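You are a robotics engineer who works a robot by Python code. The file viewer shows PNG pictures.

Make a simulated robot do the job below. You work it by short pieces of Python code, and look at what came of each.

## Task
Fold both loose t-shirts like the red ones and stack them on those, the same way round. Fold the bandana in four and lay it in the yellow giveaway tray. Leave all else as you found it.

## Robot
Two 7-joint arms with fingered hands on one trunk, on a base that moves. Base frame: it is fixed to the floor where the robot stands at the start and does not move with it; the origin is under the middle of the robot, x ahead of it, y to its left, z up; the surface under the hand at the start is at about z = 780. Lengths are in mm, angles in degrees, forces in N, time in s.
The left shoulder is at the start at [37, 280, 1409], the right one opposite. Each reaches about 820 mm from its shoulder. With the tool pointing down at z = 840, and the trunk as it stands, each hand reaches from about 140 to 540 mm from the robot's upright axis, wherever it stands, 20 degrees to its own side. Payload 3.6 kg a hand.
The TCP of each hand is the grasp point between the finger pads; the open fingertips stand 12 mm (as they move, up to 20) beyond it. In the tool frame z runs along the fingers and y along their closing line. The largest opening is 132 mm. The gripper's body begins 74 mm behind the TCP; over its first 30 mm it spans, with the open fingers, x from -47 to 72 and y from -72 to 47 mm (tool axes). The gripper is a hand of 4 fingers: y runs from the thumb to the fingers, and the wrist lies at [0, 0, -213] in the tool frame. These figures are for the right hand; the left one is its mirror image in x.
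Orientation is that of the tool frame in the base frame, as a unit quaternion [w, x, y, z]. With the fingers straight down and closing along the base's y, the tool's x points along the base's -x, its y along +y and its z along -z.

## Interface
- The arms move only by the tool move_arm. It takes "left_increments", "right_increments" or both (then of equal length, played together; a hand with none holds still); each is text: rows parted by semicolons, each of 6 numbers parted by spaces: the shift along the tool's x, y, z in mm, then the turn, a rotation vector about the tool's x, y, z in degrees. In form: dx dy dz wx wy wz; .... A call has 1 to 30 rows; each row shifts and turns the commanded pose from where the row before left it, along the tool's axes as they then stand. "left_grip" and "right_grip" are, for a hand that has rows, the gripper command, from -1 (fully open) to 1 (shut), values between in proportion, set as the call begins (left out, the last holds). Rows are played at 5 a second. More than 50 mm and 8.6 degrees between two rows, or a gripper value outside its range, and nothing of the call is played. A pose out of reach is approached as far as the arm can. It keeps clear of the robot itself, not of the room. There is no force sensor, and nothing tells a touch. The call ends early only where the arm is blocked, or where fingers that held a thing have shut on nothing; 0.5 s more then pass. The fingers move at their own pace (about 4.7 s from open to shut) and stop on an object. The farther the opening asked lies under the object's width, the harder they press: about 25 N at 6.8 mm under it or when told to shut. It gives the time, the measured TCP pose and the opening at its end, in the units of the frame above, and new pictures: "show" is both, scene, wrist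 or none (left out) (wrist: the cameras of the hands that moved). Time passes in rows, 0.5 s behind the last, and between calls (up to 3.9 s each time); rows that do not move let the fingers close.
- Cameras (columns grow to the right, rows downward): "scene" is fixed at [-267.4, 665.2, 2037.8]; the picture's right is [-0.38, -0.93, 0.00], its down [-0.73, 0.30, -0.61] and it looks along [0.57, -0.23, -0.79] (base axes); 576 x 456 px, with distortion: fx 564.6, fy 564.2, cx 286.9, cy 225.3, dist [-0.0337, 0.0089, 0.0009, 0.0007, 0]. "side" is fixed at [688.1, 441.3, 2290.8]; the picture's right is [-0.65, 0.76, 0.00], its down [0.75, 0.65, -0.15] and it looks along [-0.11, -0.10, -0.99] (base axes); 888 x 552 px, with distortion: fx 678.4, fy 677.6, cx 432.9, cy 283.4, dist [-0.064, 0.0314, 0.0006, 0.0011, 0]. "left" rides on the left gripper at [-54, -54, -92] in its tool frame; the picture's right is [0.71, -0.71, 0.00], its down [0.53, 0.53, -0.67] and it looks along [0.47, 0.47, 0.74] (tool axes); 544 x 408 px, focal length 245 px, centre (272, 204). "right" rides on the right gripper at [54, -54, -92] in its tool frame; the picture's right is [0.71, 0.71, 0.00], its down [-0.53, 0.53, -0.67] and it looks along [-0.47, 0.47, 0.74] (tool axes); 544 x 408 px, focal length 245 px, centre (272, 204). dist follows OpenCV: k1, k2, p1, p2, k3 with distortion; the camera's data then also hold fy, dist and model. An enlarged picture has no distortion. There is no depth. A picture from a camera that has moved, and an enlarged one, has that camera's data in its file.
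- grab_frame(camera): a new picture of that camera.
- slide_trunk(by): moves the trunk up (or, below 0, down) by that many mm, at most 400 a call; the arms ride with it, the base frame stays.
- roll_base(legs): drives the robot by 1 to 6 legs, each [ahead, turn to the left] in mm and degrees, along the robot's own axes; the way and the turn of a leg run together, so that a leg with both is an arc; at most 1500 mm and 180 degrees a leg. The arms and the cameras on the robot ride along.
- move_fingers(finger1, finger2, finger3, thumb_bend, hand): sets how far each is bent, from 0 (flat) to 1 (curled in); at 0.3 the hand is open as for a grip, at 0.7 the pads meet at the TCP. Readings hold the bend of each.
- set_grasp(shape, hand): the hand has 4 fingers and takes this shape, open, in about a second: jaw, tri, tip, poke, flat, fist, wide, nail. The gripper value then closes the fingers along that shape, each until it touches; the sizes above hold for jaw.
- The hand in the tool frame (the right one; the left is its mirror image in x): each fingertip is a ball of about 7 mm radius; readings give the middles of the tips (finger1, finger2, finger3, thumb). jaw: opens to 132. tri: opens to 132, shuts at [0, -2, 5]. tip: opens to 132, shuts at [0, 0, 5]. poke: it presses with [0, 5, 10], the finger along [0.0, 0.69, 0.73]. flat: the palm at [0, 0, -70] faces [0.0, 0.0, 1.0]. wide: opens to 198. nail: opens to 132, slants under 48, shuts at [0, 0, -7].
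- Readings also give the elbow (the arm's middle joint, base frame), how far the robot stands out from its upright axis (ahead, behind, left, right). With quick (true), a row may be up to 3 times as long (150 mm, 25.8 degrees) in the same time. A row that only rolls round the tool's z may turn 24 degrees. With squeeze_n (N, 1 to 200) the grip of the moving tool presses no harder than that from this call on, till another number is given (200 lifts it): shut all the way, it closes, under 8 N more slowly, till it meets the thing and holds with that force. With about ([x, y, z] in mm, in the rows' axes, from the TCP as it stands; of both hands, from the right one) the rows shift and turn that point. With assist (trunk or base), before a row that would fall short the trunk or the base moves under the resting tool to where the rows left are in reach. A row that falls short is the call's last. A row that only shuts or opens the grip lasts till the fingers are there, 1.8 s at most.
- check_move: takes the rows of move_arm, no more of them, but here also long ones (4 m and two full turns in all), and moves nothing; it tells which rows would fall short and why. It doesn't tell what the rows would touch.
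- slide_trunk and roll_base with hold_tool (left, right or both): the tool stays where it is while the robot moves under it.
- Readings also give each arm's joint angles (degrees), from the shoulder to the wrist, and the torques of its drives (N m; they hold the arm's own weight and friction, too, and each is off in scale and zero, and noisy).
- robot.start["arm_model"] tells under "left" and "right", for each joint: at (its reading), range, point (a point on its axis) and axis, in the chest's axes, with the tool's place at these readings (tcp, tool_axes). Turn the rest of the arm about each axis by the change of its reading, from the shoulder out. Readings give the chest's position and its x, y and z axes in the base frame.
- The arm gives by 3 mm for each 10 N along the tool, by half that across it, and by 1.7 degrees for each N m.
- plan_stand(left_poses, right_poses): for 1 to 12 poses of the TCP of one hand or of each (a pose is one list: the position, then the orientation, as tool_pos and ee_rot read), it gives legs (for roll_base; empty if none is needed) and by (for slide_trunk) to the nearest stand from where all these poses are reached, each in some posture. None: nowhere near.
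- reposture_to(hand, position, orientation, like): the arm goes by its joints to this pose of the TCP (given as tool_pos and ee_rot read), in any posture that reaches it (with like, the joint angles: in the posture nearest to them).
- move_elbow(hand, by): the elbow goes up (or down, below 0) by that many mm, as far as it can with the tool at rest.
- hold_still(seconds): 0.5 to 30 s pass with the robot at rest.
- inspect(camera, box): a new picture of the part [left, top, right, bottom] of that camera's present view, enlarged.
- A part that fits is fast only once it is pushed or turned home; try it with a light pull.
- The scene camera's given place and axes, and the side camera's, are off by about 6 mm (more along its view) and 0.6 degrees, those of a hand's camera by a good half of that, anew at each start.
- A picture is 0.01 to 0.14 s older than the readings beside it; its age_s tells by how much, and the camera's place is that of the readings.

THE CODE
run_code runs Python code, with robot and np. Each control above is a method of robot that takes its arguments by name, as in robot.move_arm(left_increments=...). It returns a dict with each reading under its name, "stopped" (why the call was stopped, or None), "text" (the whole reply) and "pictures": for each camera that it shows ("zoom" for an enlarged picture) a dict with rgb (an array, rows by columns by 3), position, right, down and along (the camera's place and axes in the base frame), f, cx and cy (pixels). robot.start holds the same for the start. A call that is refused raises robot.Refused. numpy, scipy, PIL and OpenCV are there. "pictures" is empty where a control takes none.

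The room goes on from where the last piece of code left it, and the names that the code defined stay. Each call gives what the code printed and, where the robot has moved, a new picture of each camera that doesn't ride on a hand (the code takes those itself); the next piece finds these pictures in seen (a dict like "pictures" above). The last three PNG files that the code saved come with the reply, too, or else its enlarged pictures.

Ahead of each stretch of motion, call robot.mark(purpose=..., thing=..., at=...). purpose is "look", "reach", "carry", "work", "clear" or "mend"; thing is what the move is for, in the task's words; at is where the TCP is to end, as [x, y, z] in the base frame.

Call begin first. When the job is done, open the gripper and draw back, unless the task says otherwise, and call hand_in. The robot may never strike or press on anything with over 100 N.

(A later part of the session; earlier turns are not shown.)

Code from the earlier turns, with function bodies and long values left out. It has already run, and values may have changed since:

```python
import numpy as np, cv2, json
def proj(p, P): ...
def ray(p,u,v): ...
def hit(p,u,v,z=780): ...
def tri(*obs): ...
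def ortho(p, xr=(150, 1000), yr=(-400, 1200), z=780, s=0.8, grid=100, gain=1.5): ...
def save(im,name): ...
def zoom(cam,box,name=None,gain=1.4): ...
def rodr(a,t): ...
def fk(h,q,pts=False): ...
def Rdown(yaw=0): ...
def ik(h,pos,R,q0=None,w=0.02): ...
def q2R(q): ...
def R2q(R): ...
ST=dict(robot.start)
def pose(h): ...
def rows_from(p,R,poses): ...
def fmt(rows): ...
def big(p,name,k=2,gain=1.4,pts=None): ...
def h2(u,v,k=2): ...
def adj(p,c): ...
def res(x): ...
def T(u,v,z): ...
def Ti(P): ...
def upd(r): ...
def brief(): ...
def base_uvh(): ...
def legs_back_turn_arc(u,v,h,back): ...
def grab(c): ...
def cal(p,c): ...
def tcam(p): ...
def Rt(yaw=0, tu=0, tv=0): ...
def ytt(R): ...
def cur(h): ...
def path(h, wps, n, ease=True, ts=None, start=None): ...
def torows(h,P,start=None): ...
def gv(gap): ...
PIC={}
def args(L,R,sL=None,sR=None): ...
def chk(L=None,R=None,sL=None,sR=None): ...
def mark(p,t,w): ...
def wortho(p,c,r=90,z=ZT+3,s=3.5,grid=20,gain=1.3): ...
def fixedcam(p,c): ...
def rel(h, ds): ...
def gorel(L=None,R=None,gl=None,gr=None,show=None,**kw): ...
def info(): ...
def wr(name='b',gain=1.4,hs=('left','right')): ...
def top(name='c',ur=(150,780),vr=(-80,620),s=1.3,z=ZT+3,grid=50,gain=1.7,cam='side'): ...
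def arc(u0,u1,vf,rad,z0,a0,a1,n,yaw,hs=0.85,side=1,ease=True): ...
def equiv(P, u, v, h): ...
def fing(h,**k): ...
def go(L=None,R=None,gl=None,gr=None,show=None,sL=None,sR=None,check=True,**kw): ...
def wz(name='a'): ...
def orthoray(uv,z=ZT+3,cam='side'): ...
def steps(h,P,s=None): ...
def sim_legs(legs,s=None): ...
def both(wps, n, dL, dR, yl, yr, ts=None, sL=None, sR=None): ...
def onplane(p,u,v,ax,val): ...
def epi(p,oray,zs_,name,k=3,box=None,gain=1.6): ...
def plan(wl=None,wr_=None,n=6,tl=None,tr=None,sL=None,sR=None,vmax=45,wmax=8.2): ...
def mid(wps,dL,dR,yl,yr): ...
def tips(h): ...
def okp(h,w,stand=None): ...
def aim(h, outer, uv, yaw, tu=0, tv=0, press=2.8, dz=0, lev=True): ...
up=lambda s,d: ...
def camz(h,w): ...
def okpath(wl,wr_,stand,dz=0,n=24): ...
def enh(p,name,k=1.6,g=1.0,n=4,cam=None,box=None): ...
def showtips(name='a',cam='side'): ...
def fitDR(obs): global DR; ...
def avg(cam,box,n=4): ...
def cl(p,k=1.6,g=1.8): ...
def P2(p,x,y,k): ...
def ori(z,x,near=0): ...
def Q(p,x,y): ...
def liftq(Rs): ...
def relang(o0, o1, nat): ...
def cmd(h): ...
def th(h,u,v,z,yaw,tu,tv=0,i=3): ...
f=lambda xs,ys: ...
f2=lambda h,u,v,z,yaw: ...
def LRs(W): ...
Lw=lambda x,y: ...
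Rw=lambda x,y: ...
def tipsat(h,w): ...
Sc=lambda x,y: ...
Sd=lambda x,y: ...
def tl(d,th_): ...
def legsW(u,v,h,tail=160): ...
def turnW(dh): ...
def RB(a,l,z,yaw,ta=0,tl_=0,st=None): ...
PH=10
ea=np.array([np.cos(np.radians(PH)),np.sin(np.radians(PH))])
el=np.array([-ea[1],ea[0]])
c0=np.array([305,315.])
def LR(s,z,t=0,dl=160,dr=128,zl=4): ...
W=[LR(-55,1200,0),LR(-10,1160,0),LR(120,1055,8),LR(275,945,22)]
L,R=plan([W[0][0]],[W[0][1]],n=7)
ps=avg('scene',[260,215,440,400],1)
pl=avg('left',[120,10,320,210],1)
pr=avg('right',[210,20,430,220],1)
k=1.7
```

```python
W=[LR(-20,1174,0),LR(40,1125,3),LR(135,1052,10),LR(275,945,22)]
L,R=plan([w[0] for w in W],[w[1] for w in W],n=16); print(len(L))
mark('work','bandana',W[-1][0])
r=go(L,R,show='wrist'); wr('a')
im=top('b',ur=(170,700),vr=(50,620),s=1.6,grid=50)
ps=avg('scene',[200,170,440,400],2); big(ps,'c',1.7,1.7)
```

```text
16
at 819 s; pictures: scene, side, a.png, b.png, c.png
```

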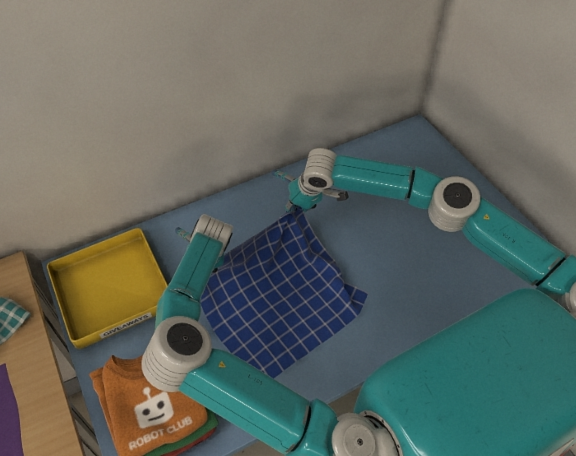

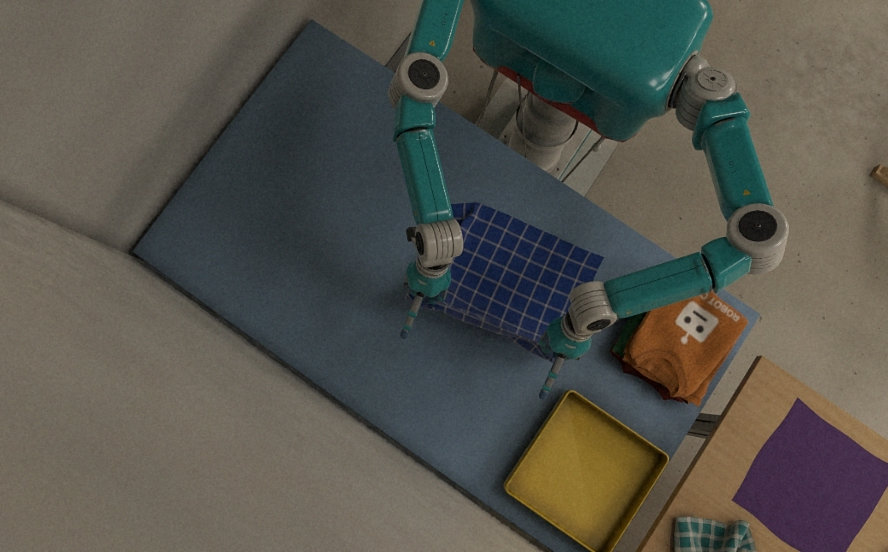

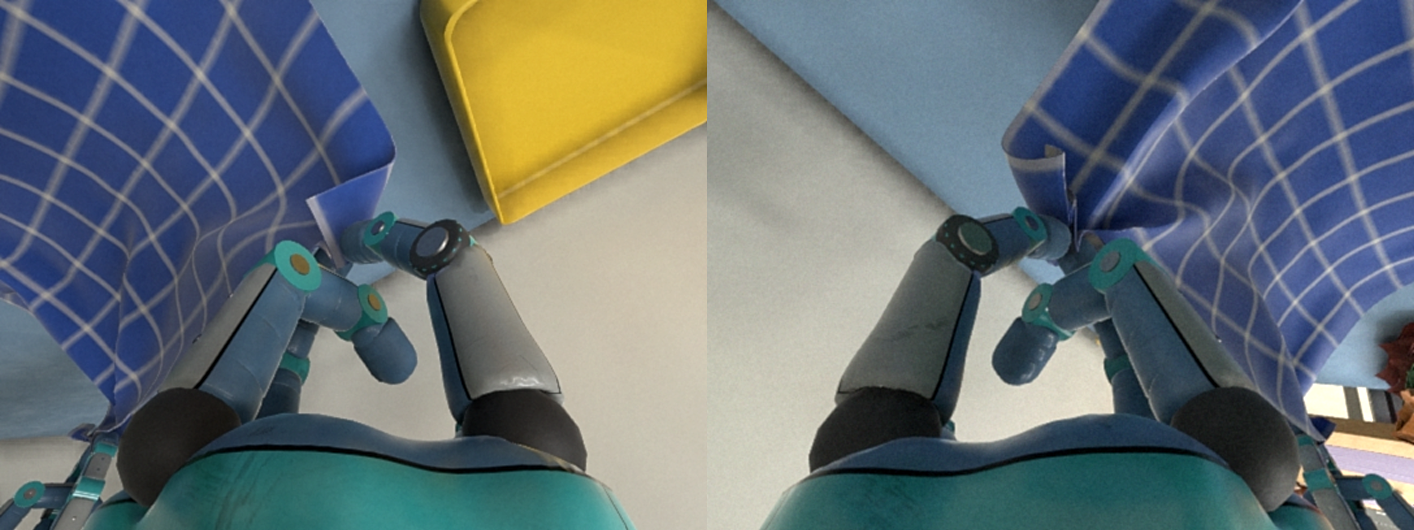

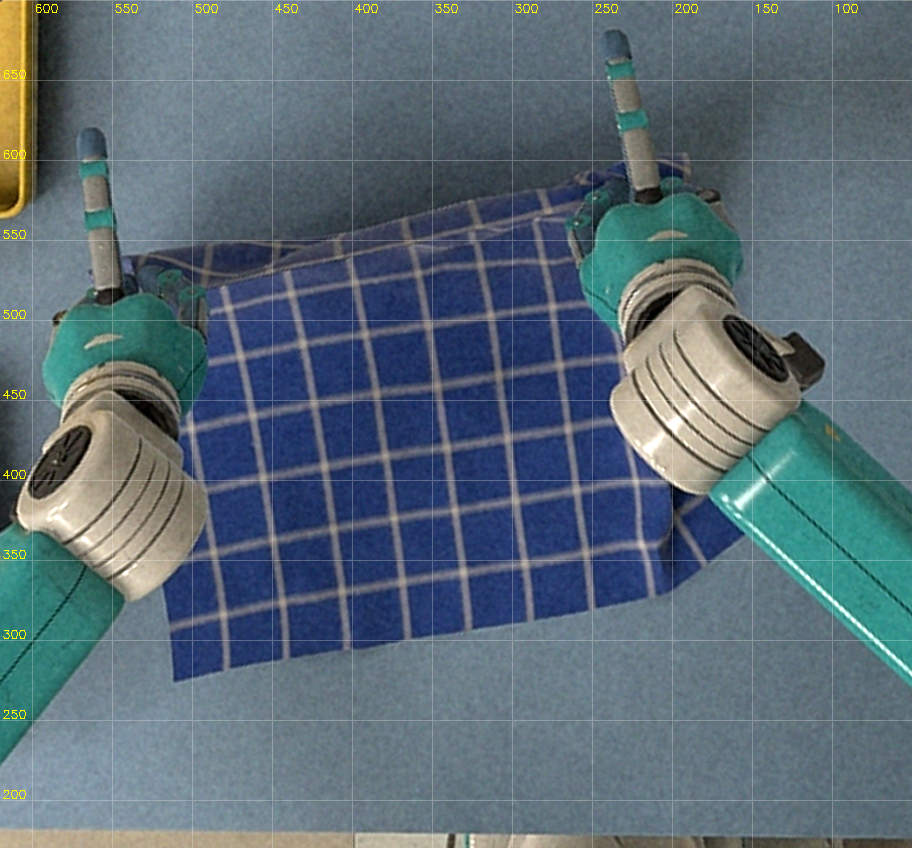

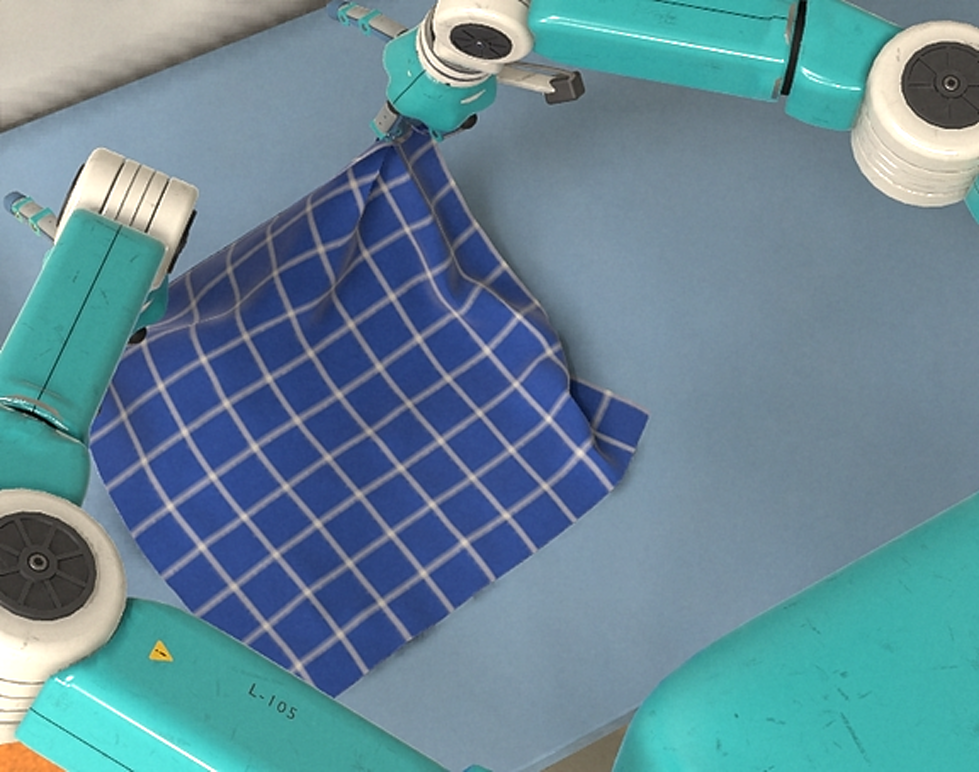

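```python
W=[LR(175,1045,12),LR(85,1128,5)]
L,R=plan([w[0] for w in W],[w[1] for w in W],n=9); print(len(L))
mark('mend','bandana',W[-1][0])
r=go(L,R,show='wrist'); wr('a')
im=top('b',ur=(170,700),vr=(50,620),s=1.6,grid=50)
ps=avg('scene',[220,190,440,400],1); big(ps,'c',1.7,1.7)
```

```text
9
at 823 s; pictures: scene, side, a.png, b.png, c.png
```

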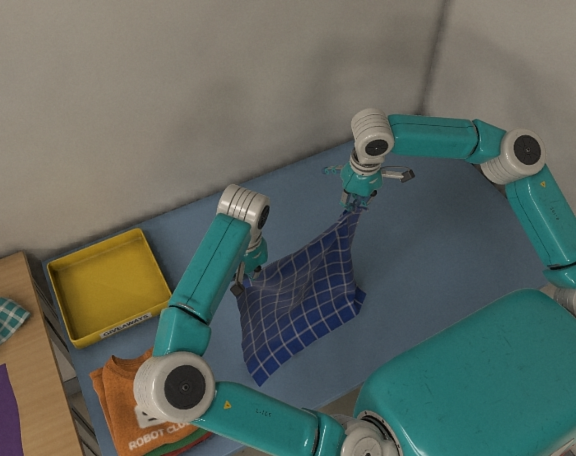

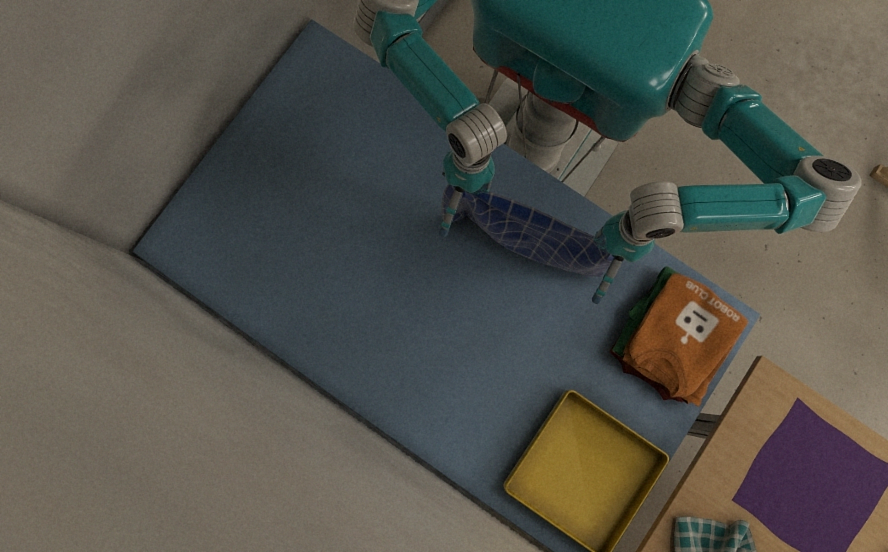

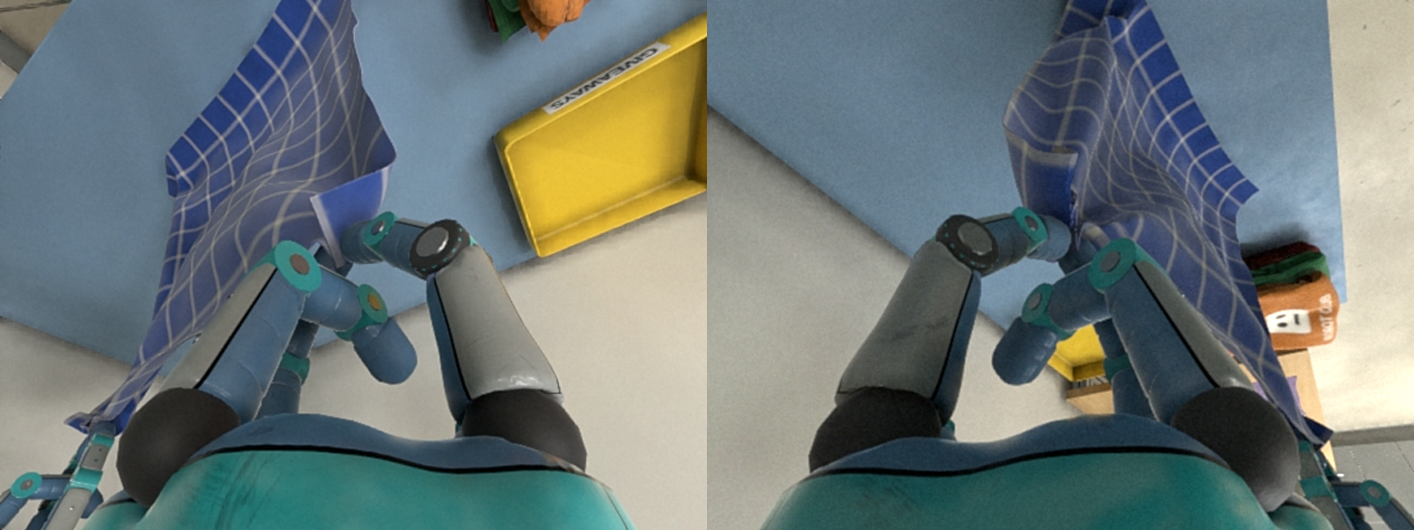

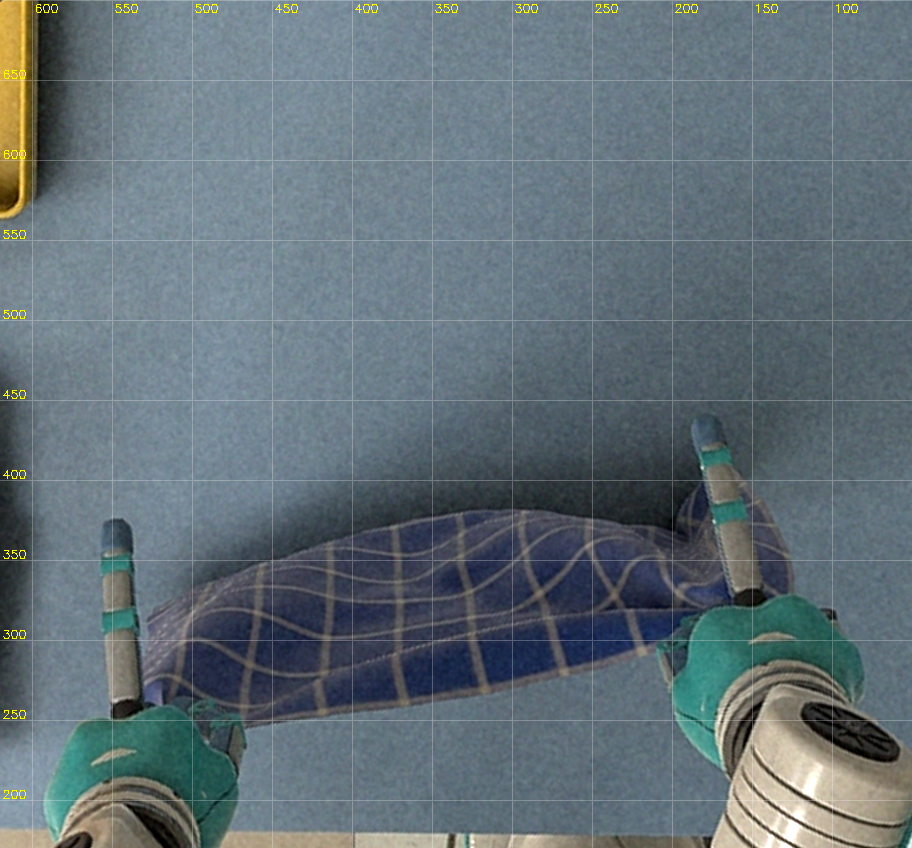

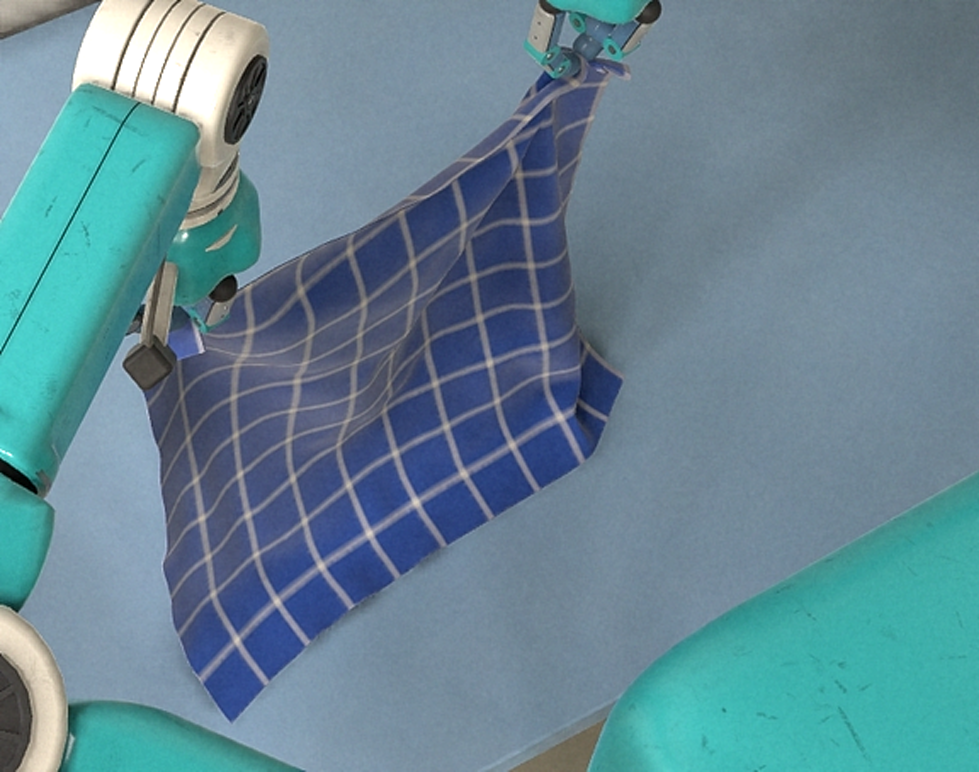

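```python
c0=c0+15*el
wl,wr_=LR(150,1130,10); wr_[3]=PH-25; wr_[2]+=4
L,R=plan([wl],[wr_],n=4); print(len(L))
r=go(L,R)
ps=avg('scene',[220,170,440,380],1); big(ps,'c',1.7,1.7)
PIC['left']=grab('left'); PIC['right']=grab('right'); wr('a')
```

```text
4
at 826 s; pictures: scene, side, c.png, a.png
```

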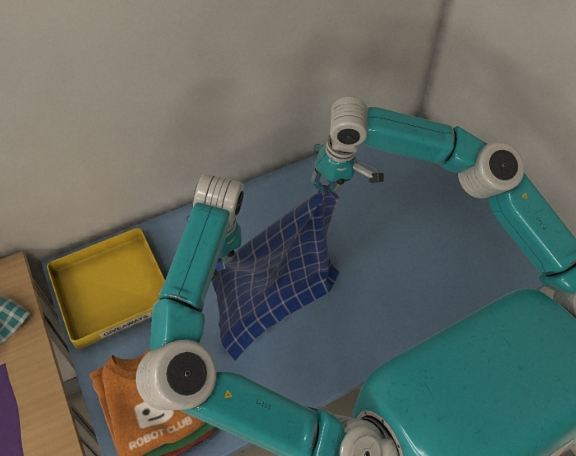

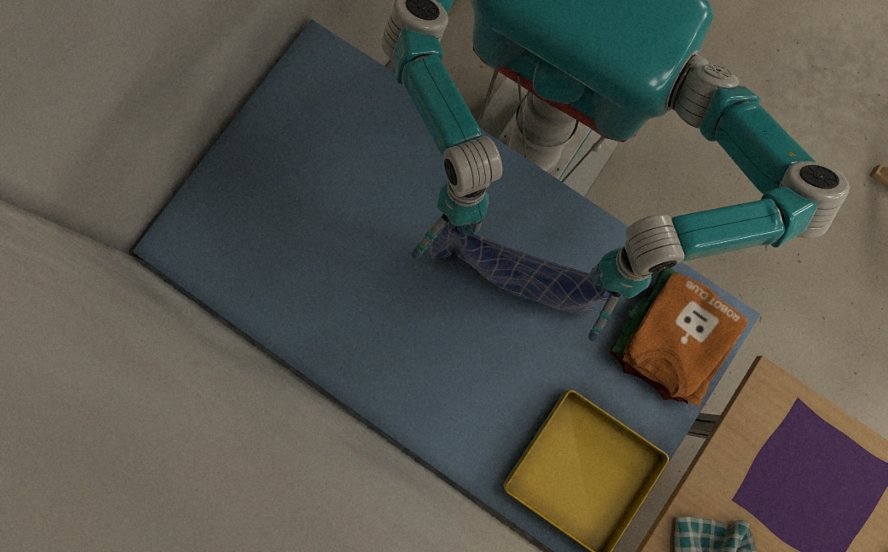

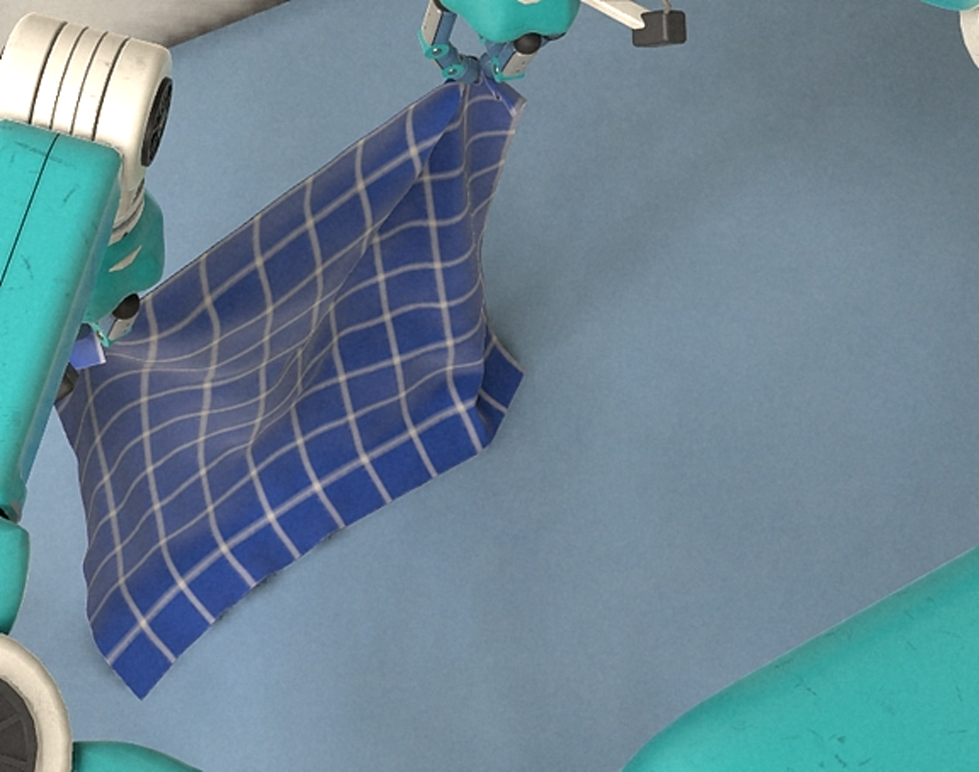

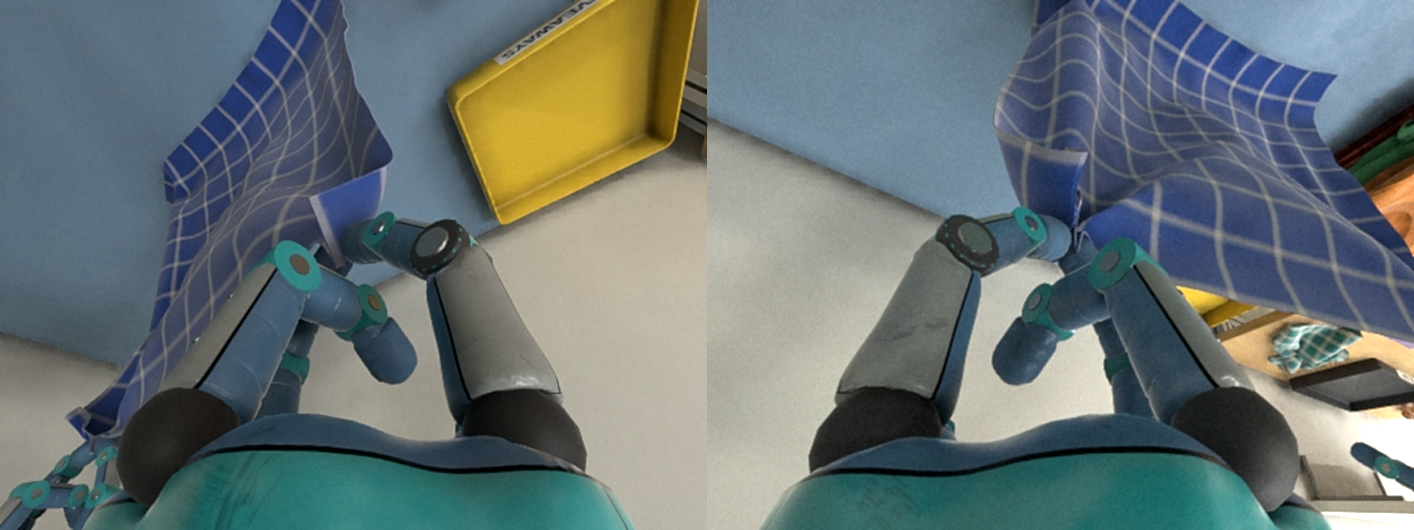

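```python
wl,wr_=LR(5,1190,0); wr_[3]=PH-50
wl0,wr0=LR(105,1178,4); wr0[3]=PH-40
L,R=plan([wl0,wl],[wr0,wr_],n=7); print(len(L))
r=go(L,R)
upd(robot.hold_still(seconds=0.8))
ps=avg('scene',[240,190,450,400],1); big(ps,'c',1.7,1.7)
PIC['left']=grab('left'); PIC['right']=grab('right'); wr('a')
im=top('b',ur=(150,500),vr=(50,620),s=1.6,grid=50)
```

```text
7
at 832 s; pictures: scene, side, c.png, a.png, b.png
```

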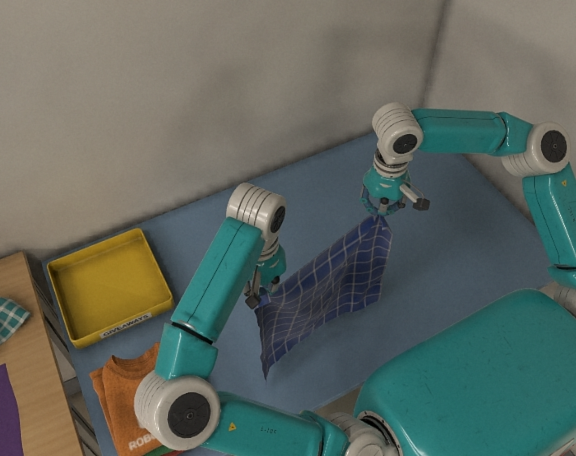

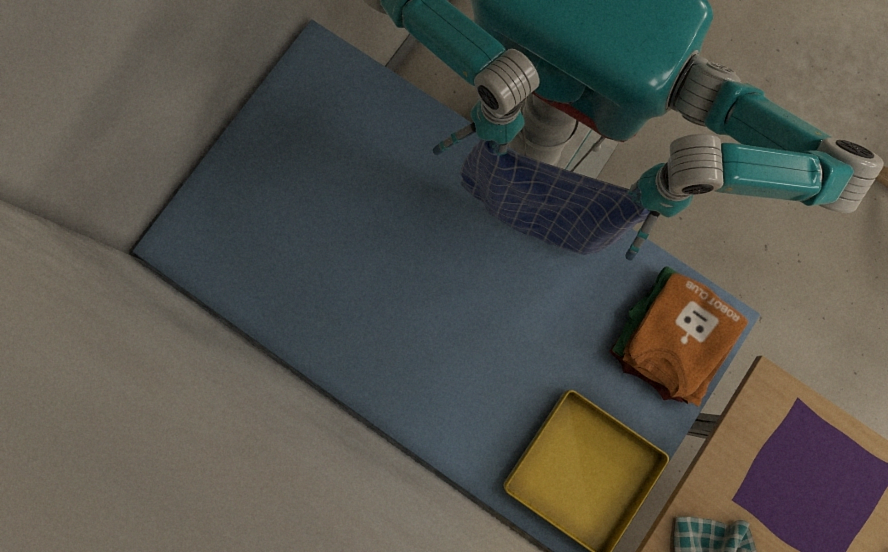

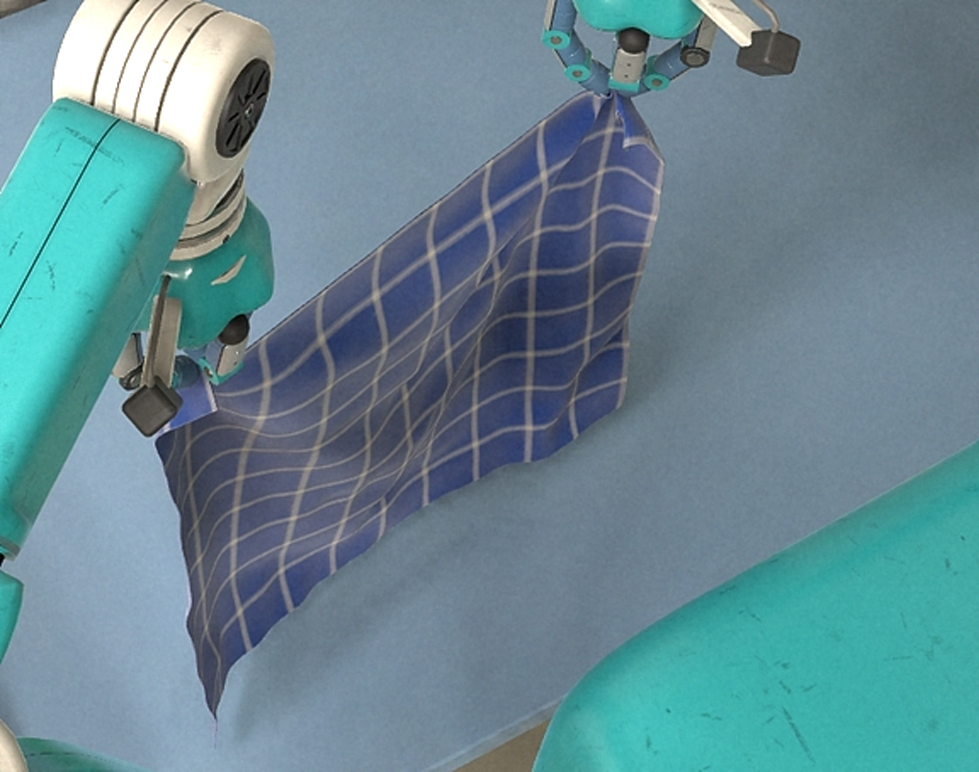

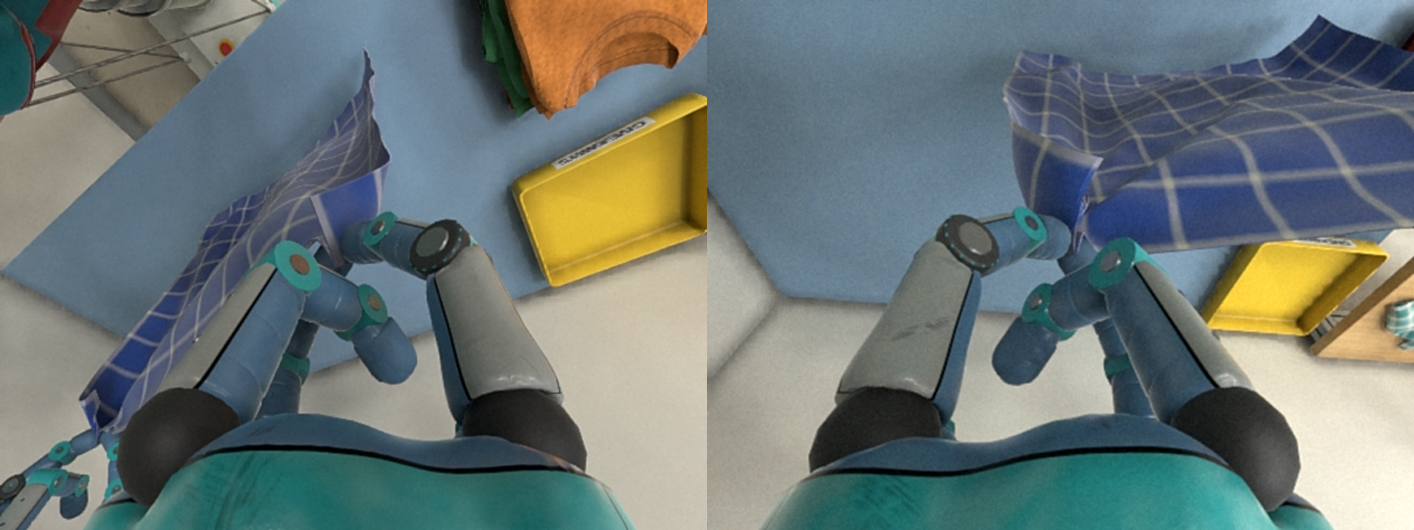

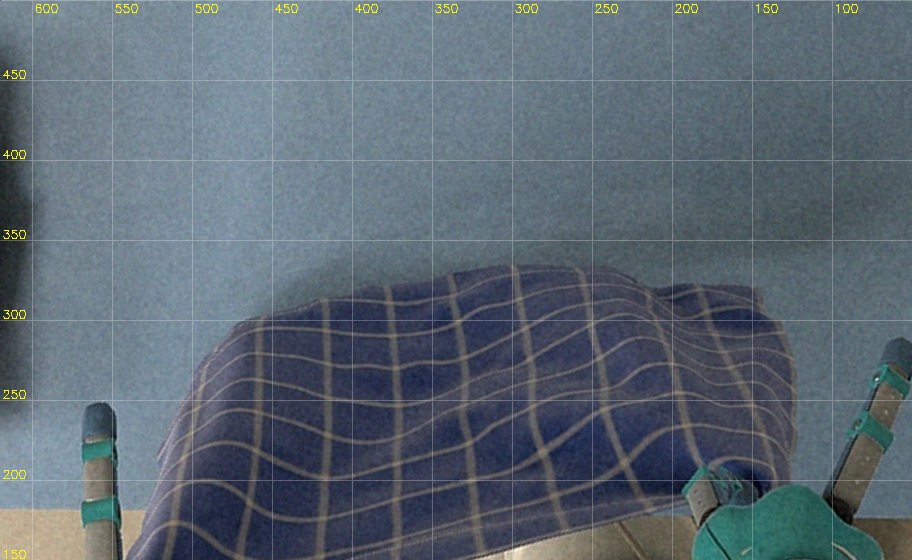

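```python
W=[LR(25,1168,0),LR(75,1125,3),LR(160,1052,10),LR(285,950,24)]
for w,y in zip(W,(-50,-50,-40,-20)): w[1][3]=PH+y
L,R=plan([w[0] for w in W],[w[1] for w in W],n=15); print(len(L))
mark('work','bandana',W[-1][0])
r=go(L,R,show='wrist'); wr('a')
im=top('b',ur=(170,700),vr=(50,620),s=1.6,grid=50)
ps=avg('scene',[180,160,420,390],2); big(ps,'c',1.7,1.7)
```

```text
15
at 837 s; pictures: scene, side, a.png, b.png, c.png
```

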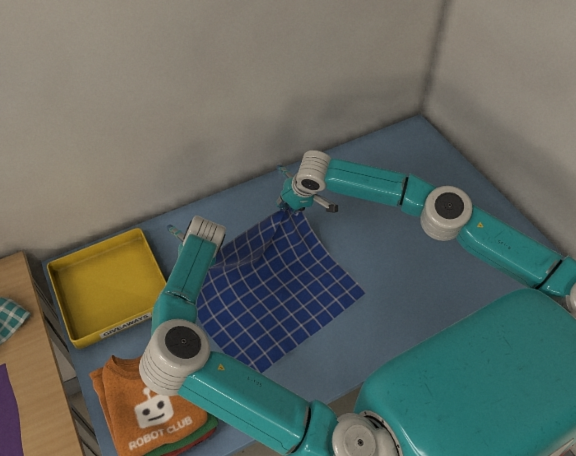

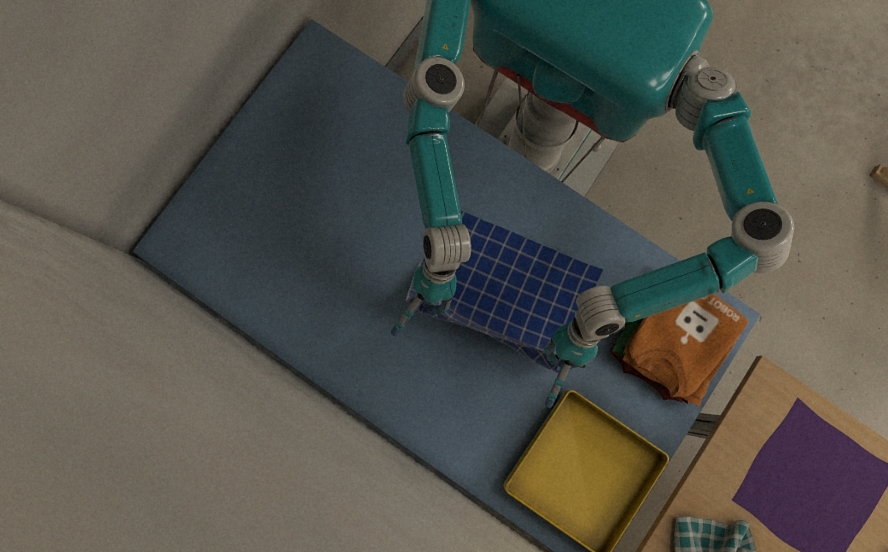

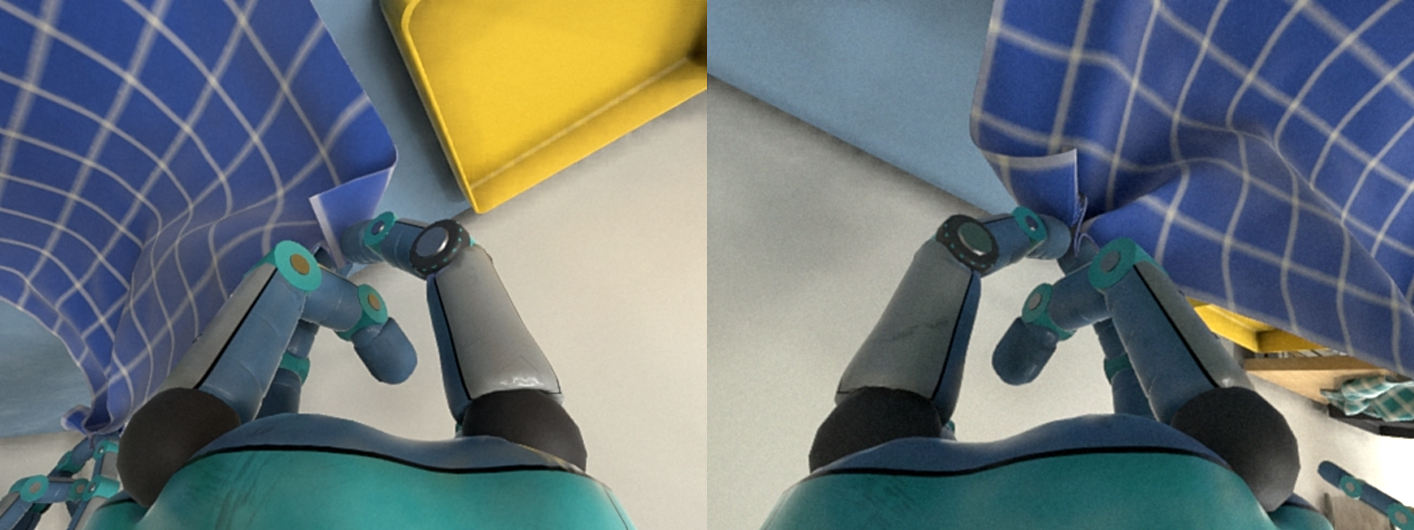

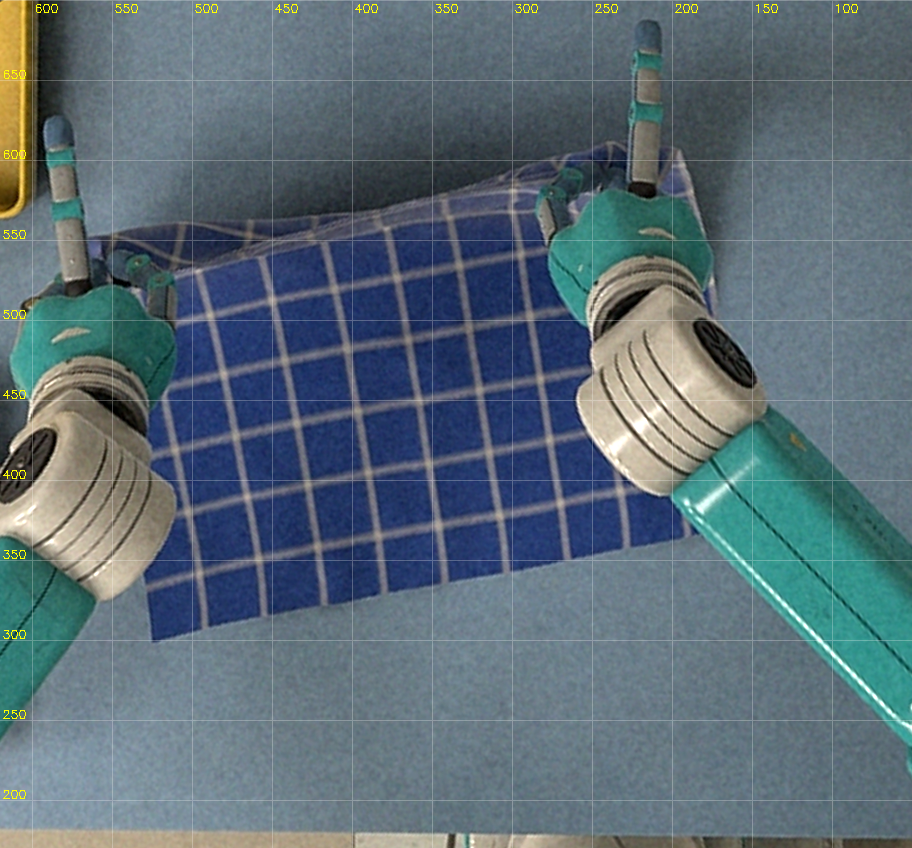

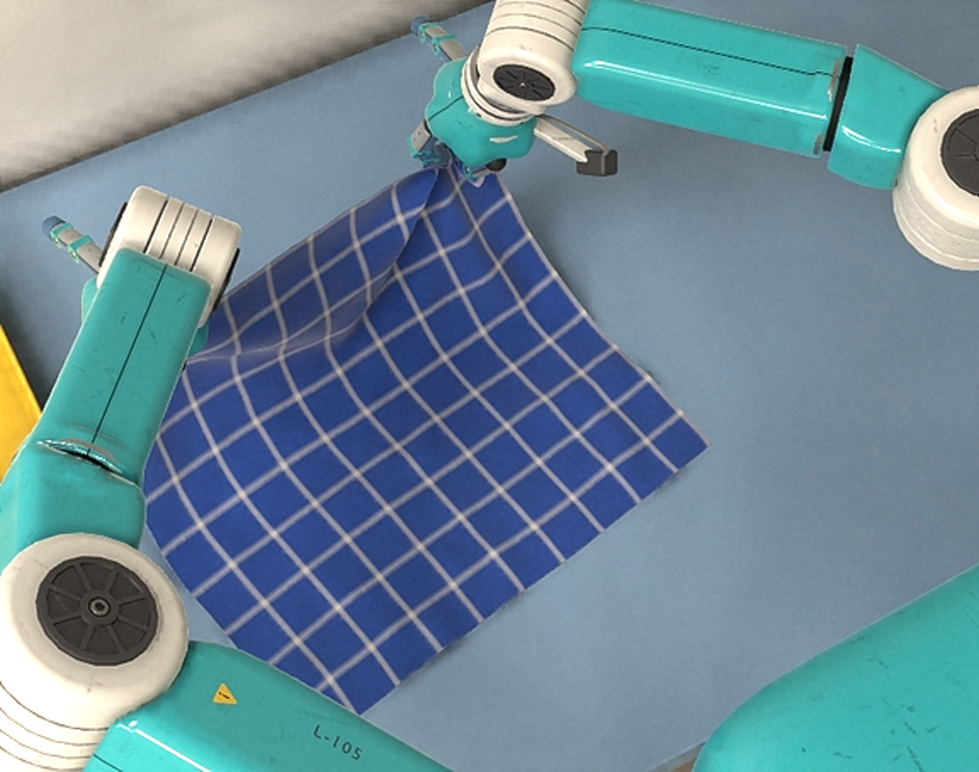

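```python
W=[LR(215,952,14),LR(135,922,5),LR(72,856,0,dl=159,dr=127)]
for w,y in zip(W,(-16,-10,-5)): w[1][3]=PH+y
L,R=plan([w[0] for w in W],[w[1] for w in W],n=11); print(len(L))
mark('work','bandana',LR(43,800)[0])
r=go(L,R,show='wrist'); wr('a')
im=top('b',ur=(200,650),vr=(80,600),s=1.7,grid=50)
ps=avg('scene',[180,190,420,410],2); big(ps,'c',1.7,1.7)
```

```text
11
at 839 s; pictures: scene, side, a.png, b.png, c.png
```

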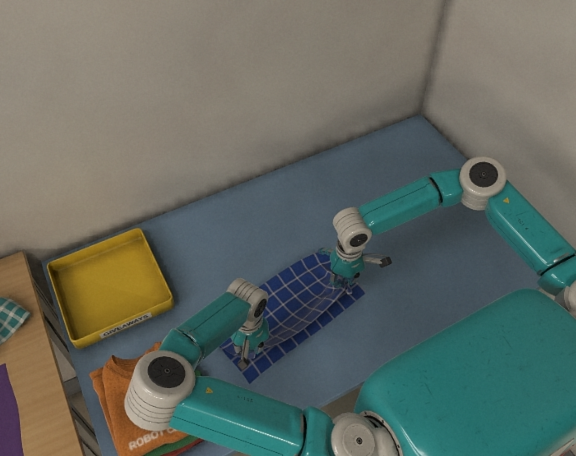

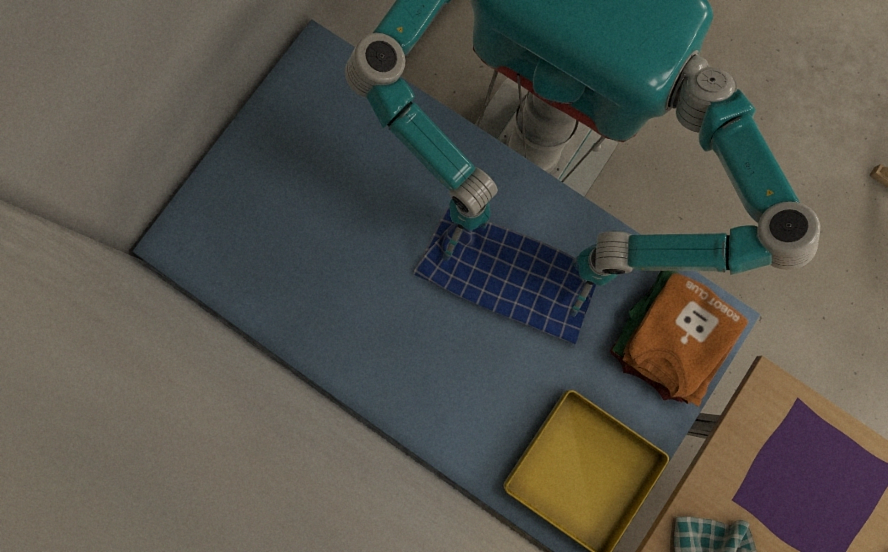

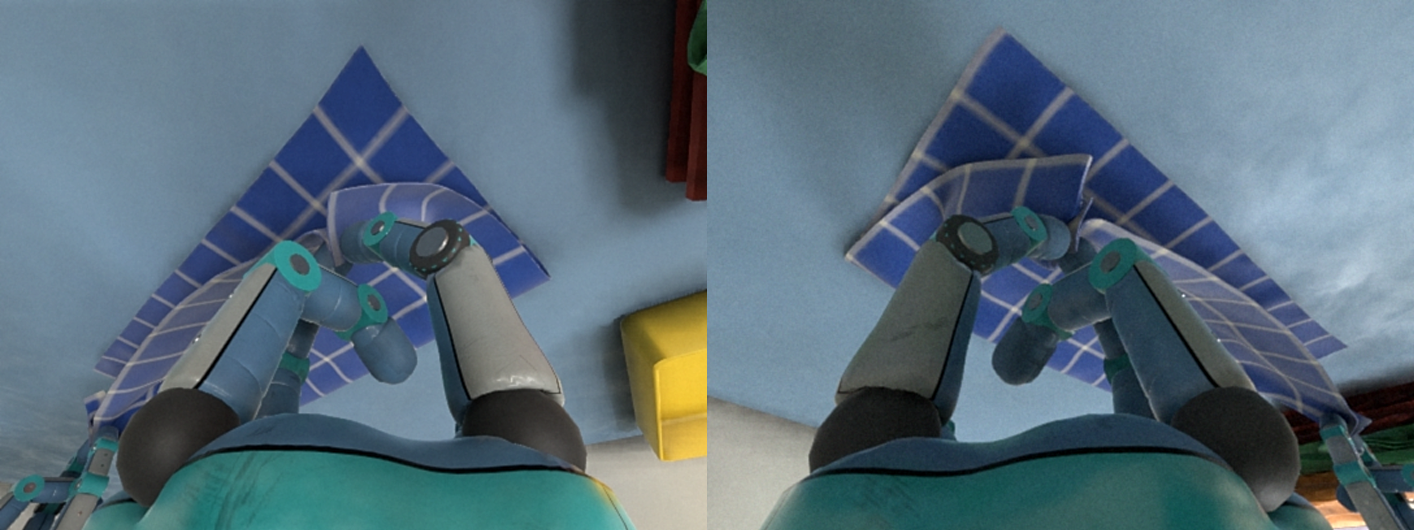

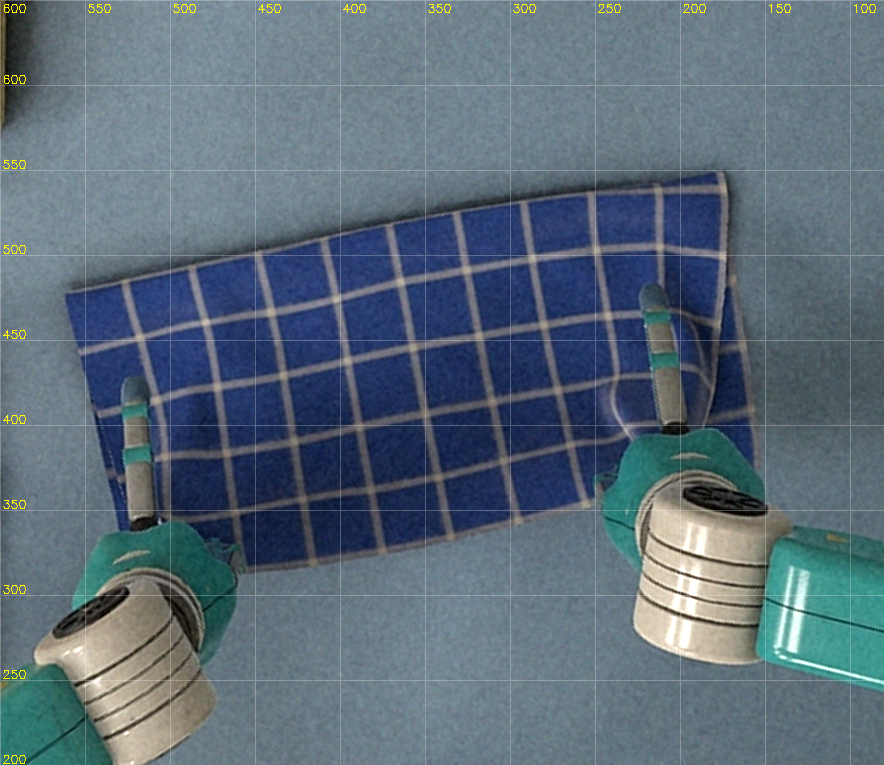

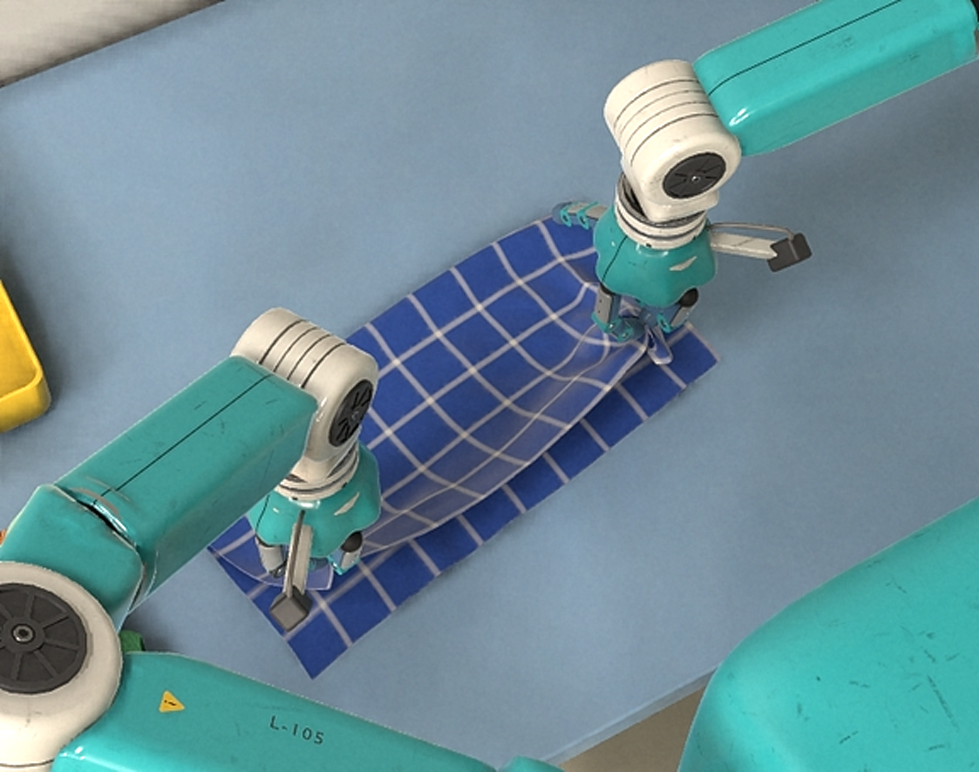

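```python
D=hit(tcam(PIC['left']),361/1.3,46/1.3,782); C=hit(tcam(PIC['right']),(1001-707)/1.3,29/1.3,781); print(D,C,np.linalg.norm(D-C))
print(hit(ps,312/1.7,679/1.7,781),hit(ps,718/1.7,359/1.7,781))
for nm,P in(('D',D),('C',C),('L',cur('left')),('R',cur('right'))): print(nm,((P[:2]-c0)@ea).round(1),((P[:2]-c0)@el).round(1))
pl=avg('left',[190,100,380,243],2); big(pl,'a',1.7,1.7)
pr=avg('right',[150,90,350,240],2); big(pr,'b',1.7,1.7)
```

```text
[302.29 532.36 782.  ] [373.98 155.29 781.  ] 383.8201871729133
[296.24 527.94 781.  ] [375.19 157.7  781.  ]
D 35.1 199.5
C 40.2 -184.3
L 71.6 157.9
R 71.4 -126.7
at 839 s; pictures: a.png, b.png
```

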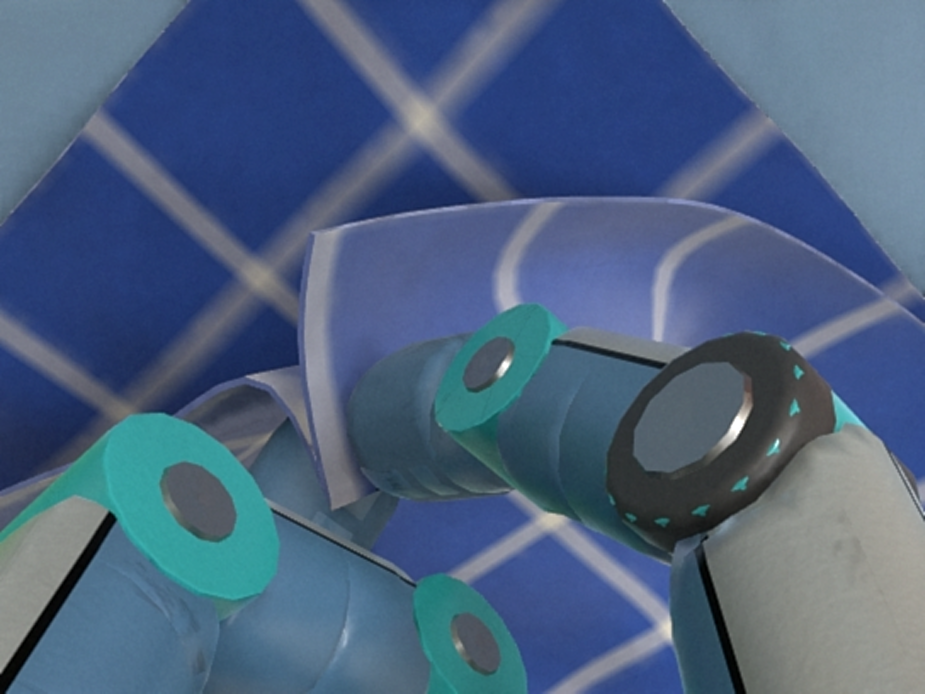

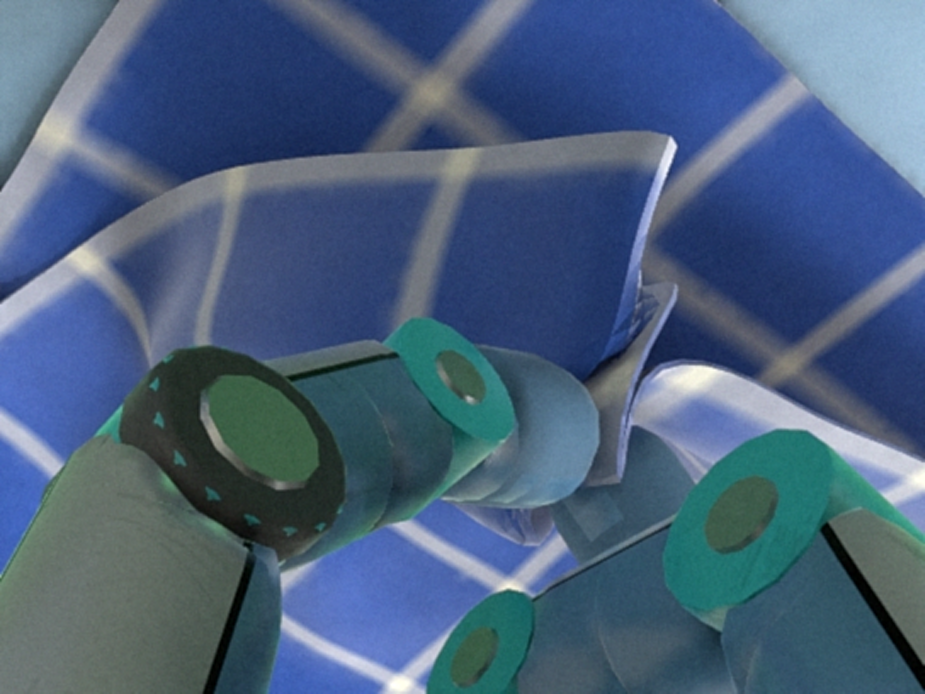

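```python
def LR2(sl,sr,z,ro,dl=160,dr=124,zl=4):
    a=c0+sl*ea+dl*el; b=c0+sr*ea-dr*el
    return [a[0],a[1],z+zl,180+PH,ro*el[0],ro*el[1]],[b[0],b[1],z,PH-2,-ro*el[0],-ro*el[1]]
for ro in(24,20,17):
    W=[LR2(49,55,822,ro),LR2(42,49,797,ro)]
    L,R=plan([w[0] for w in W],[w[1] for w in W],n=6); ok=chk(L,R); print(ro,ok)
    if ok: break
L,R=plan([W[0][0]],[W[0][1]],n=4)
r=go(L,R,show='wrist'); wr('a')
pl=avg('left',[190,100,380,243],2); big(pl,'b',1.7,1.7)
pr=avg('right',[150,90,350,240],2); big(pr,'c',1.7,1.7)
```

```text
24 True
at 841 s; pictures: scene, side, a.png, b.png, c.png
```

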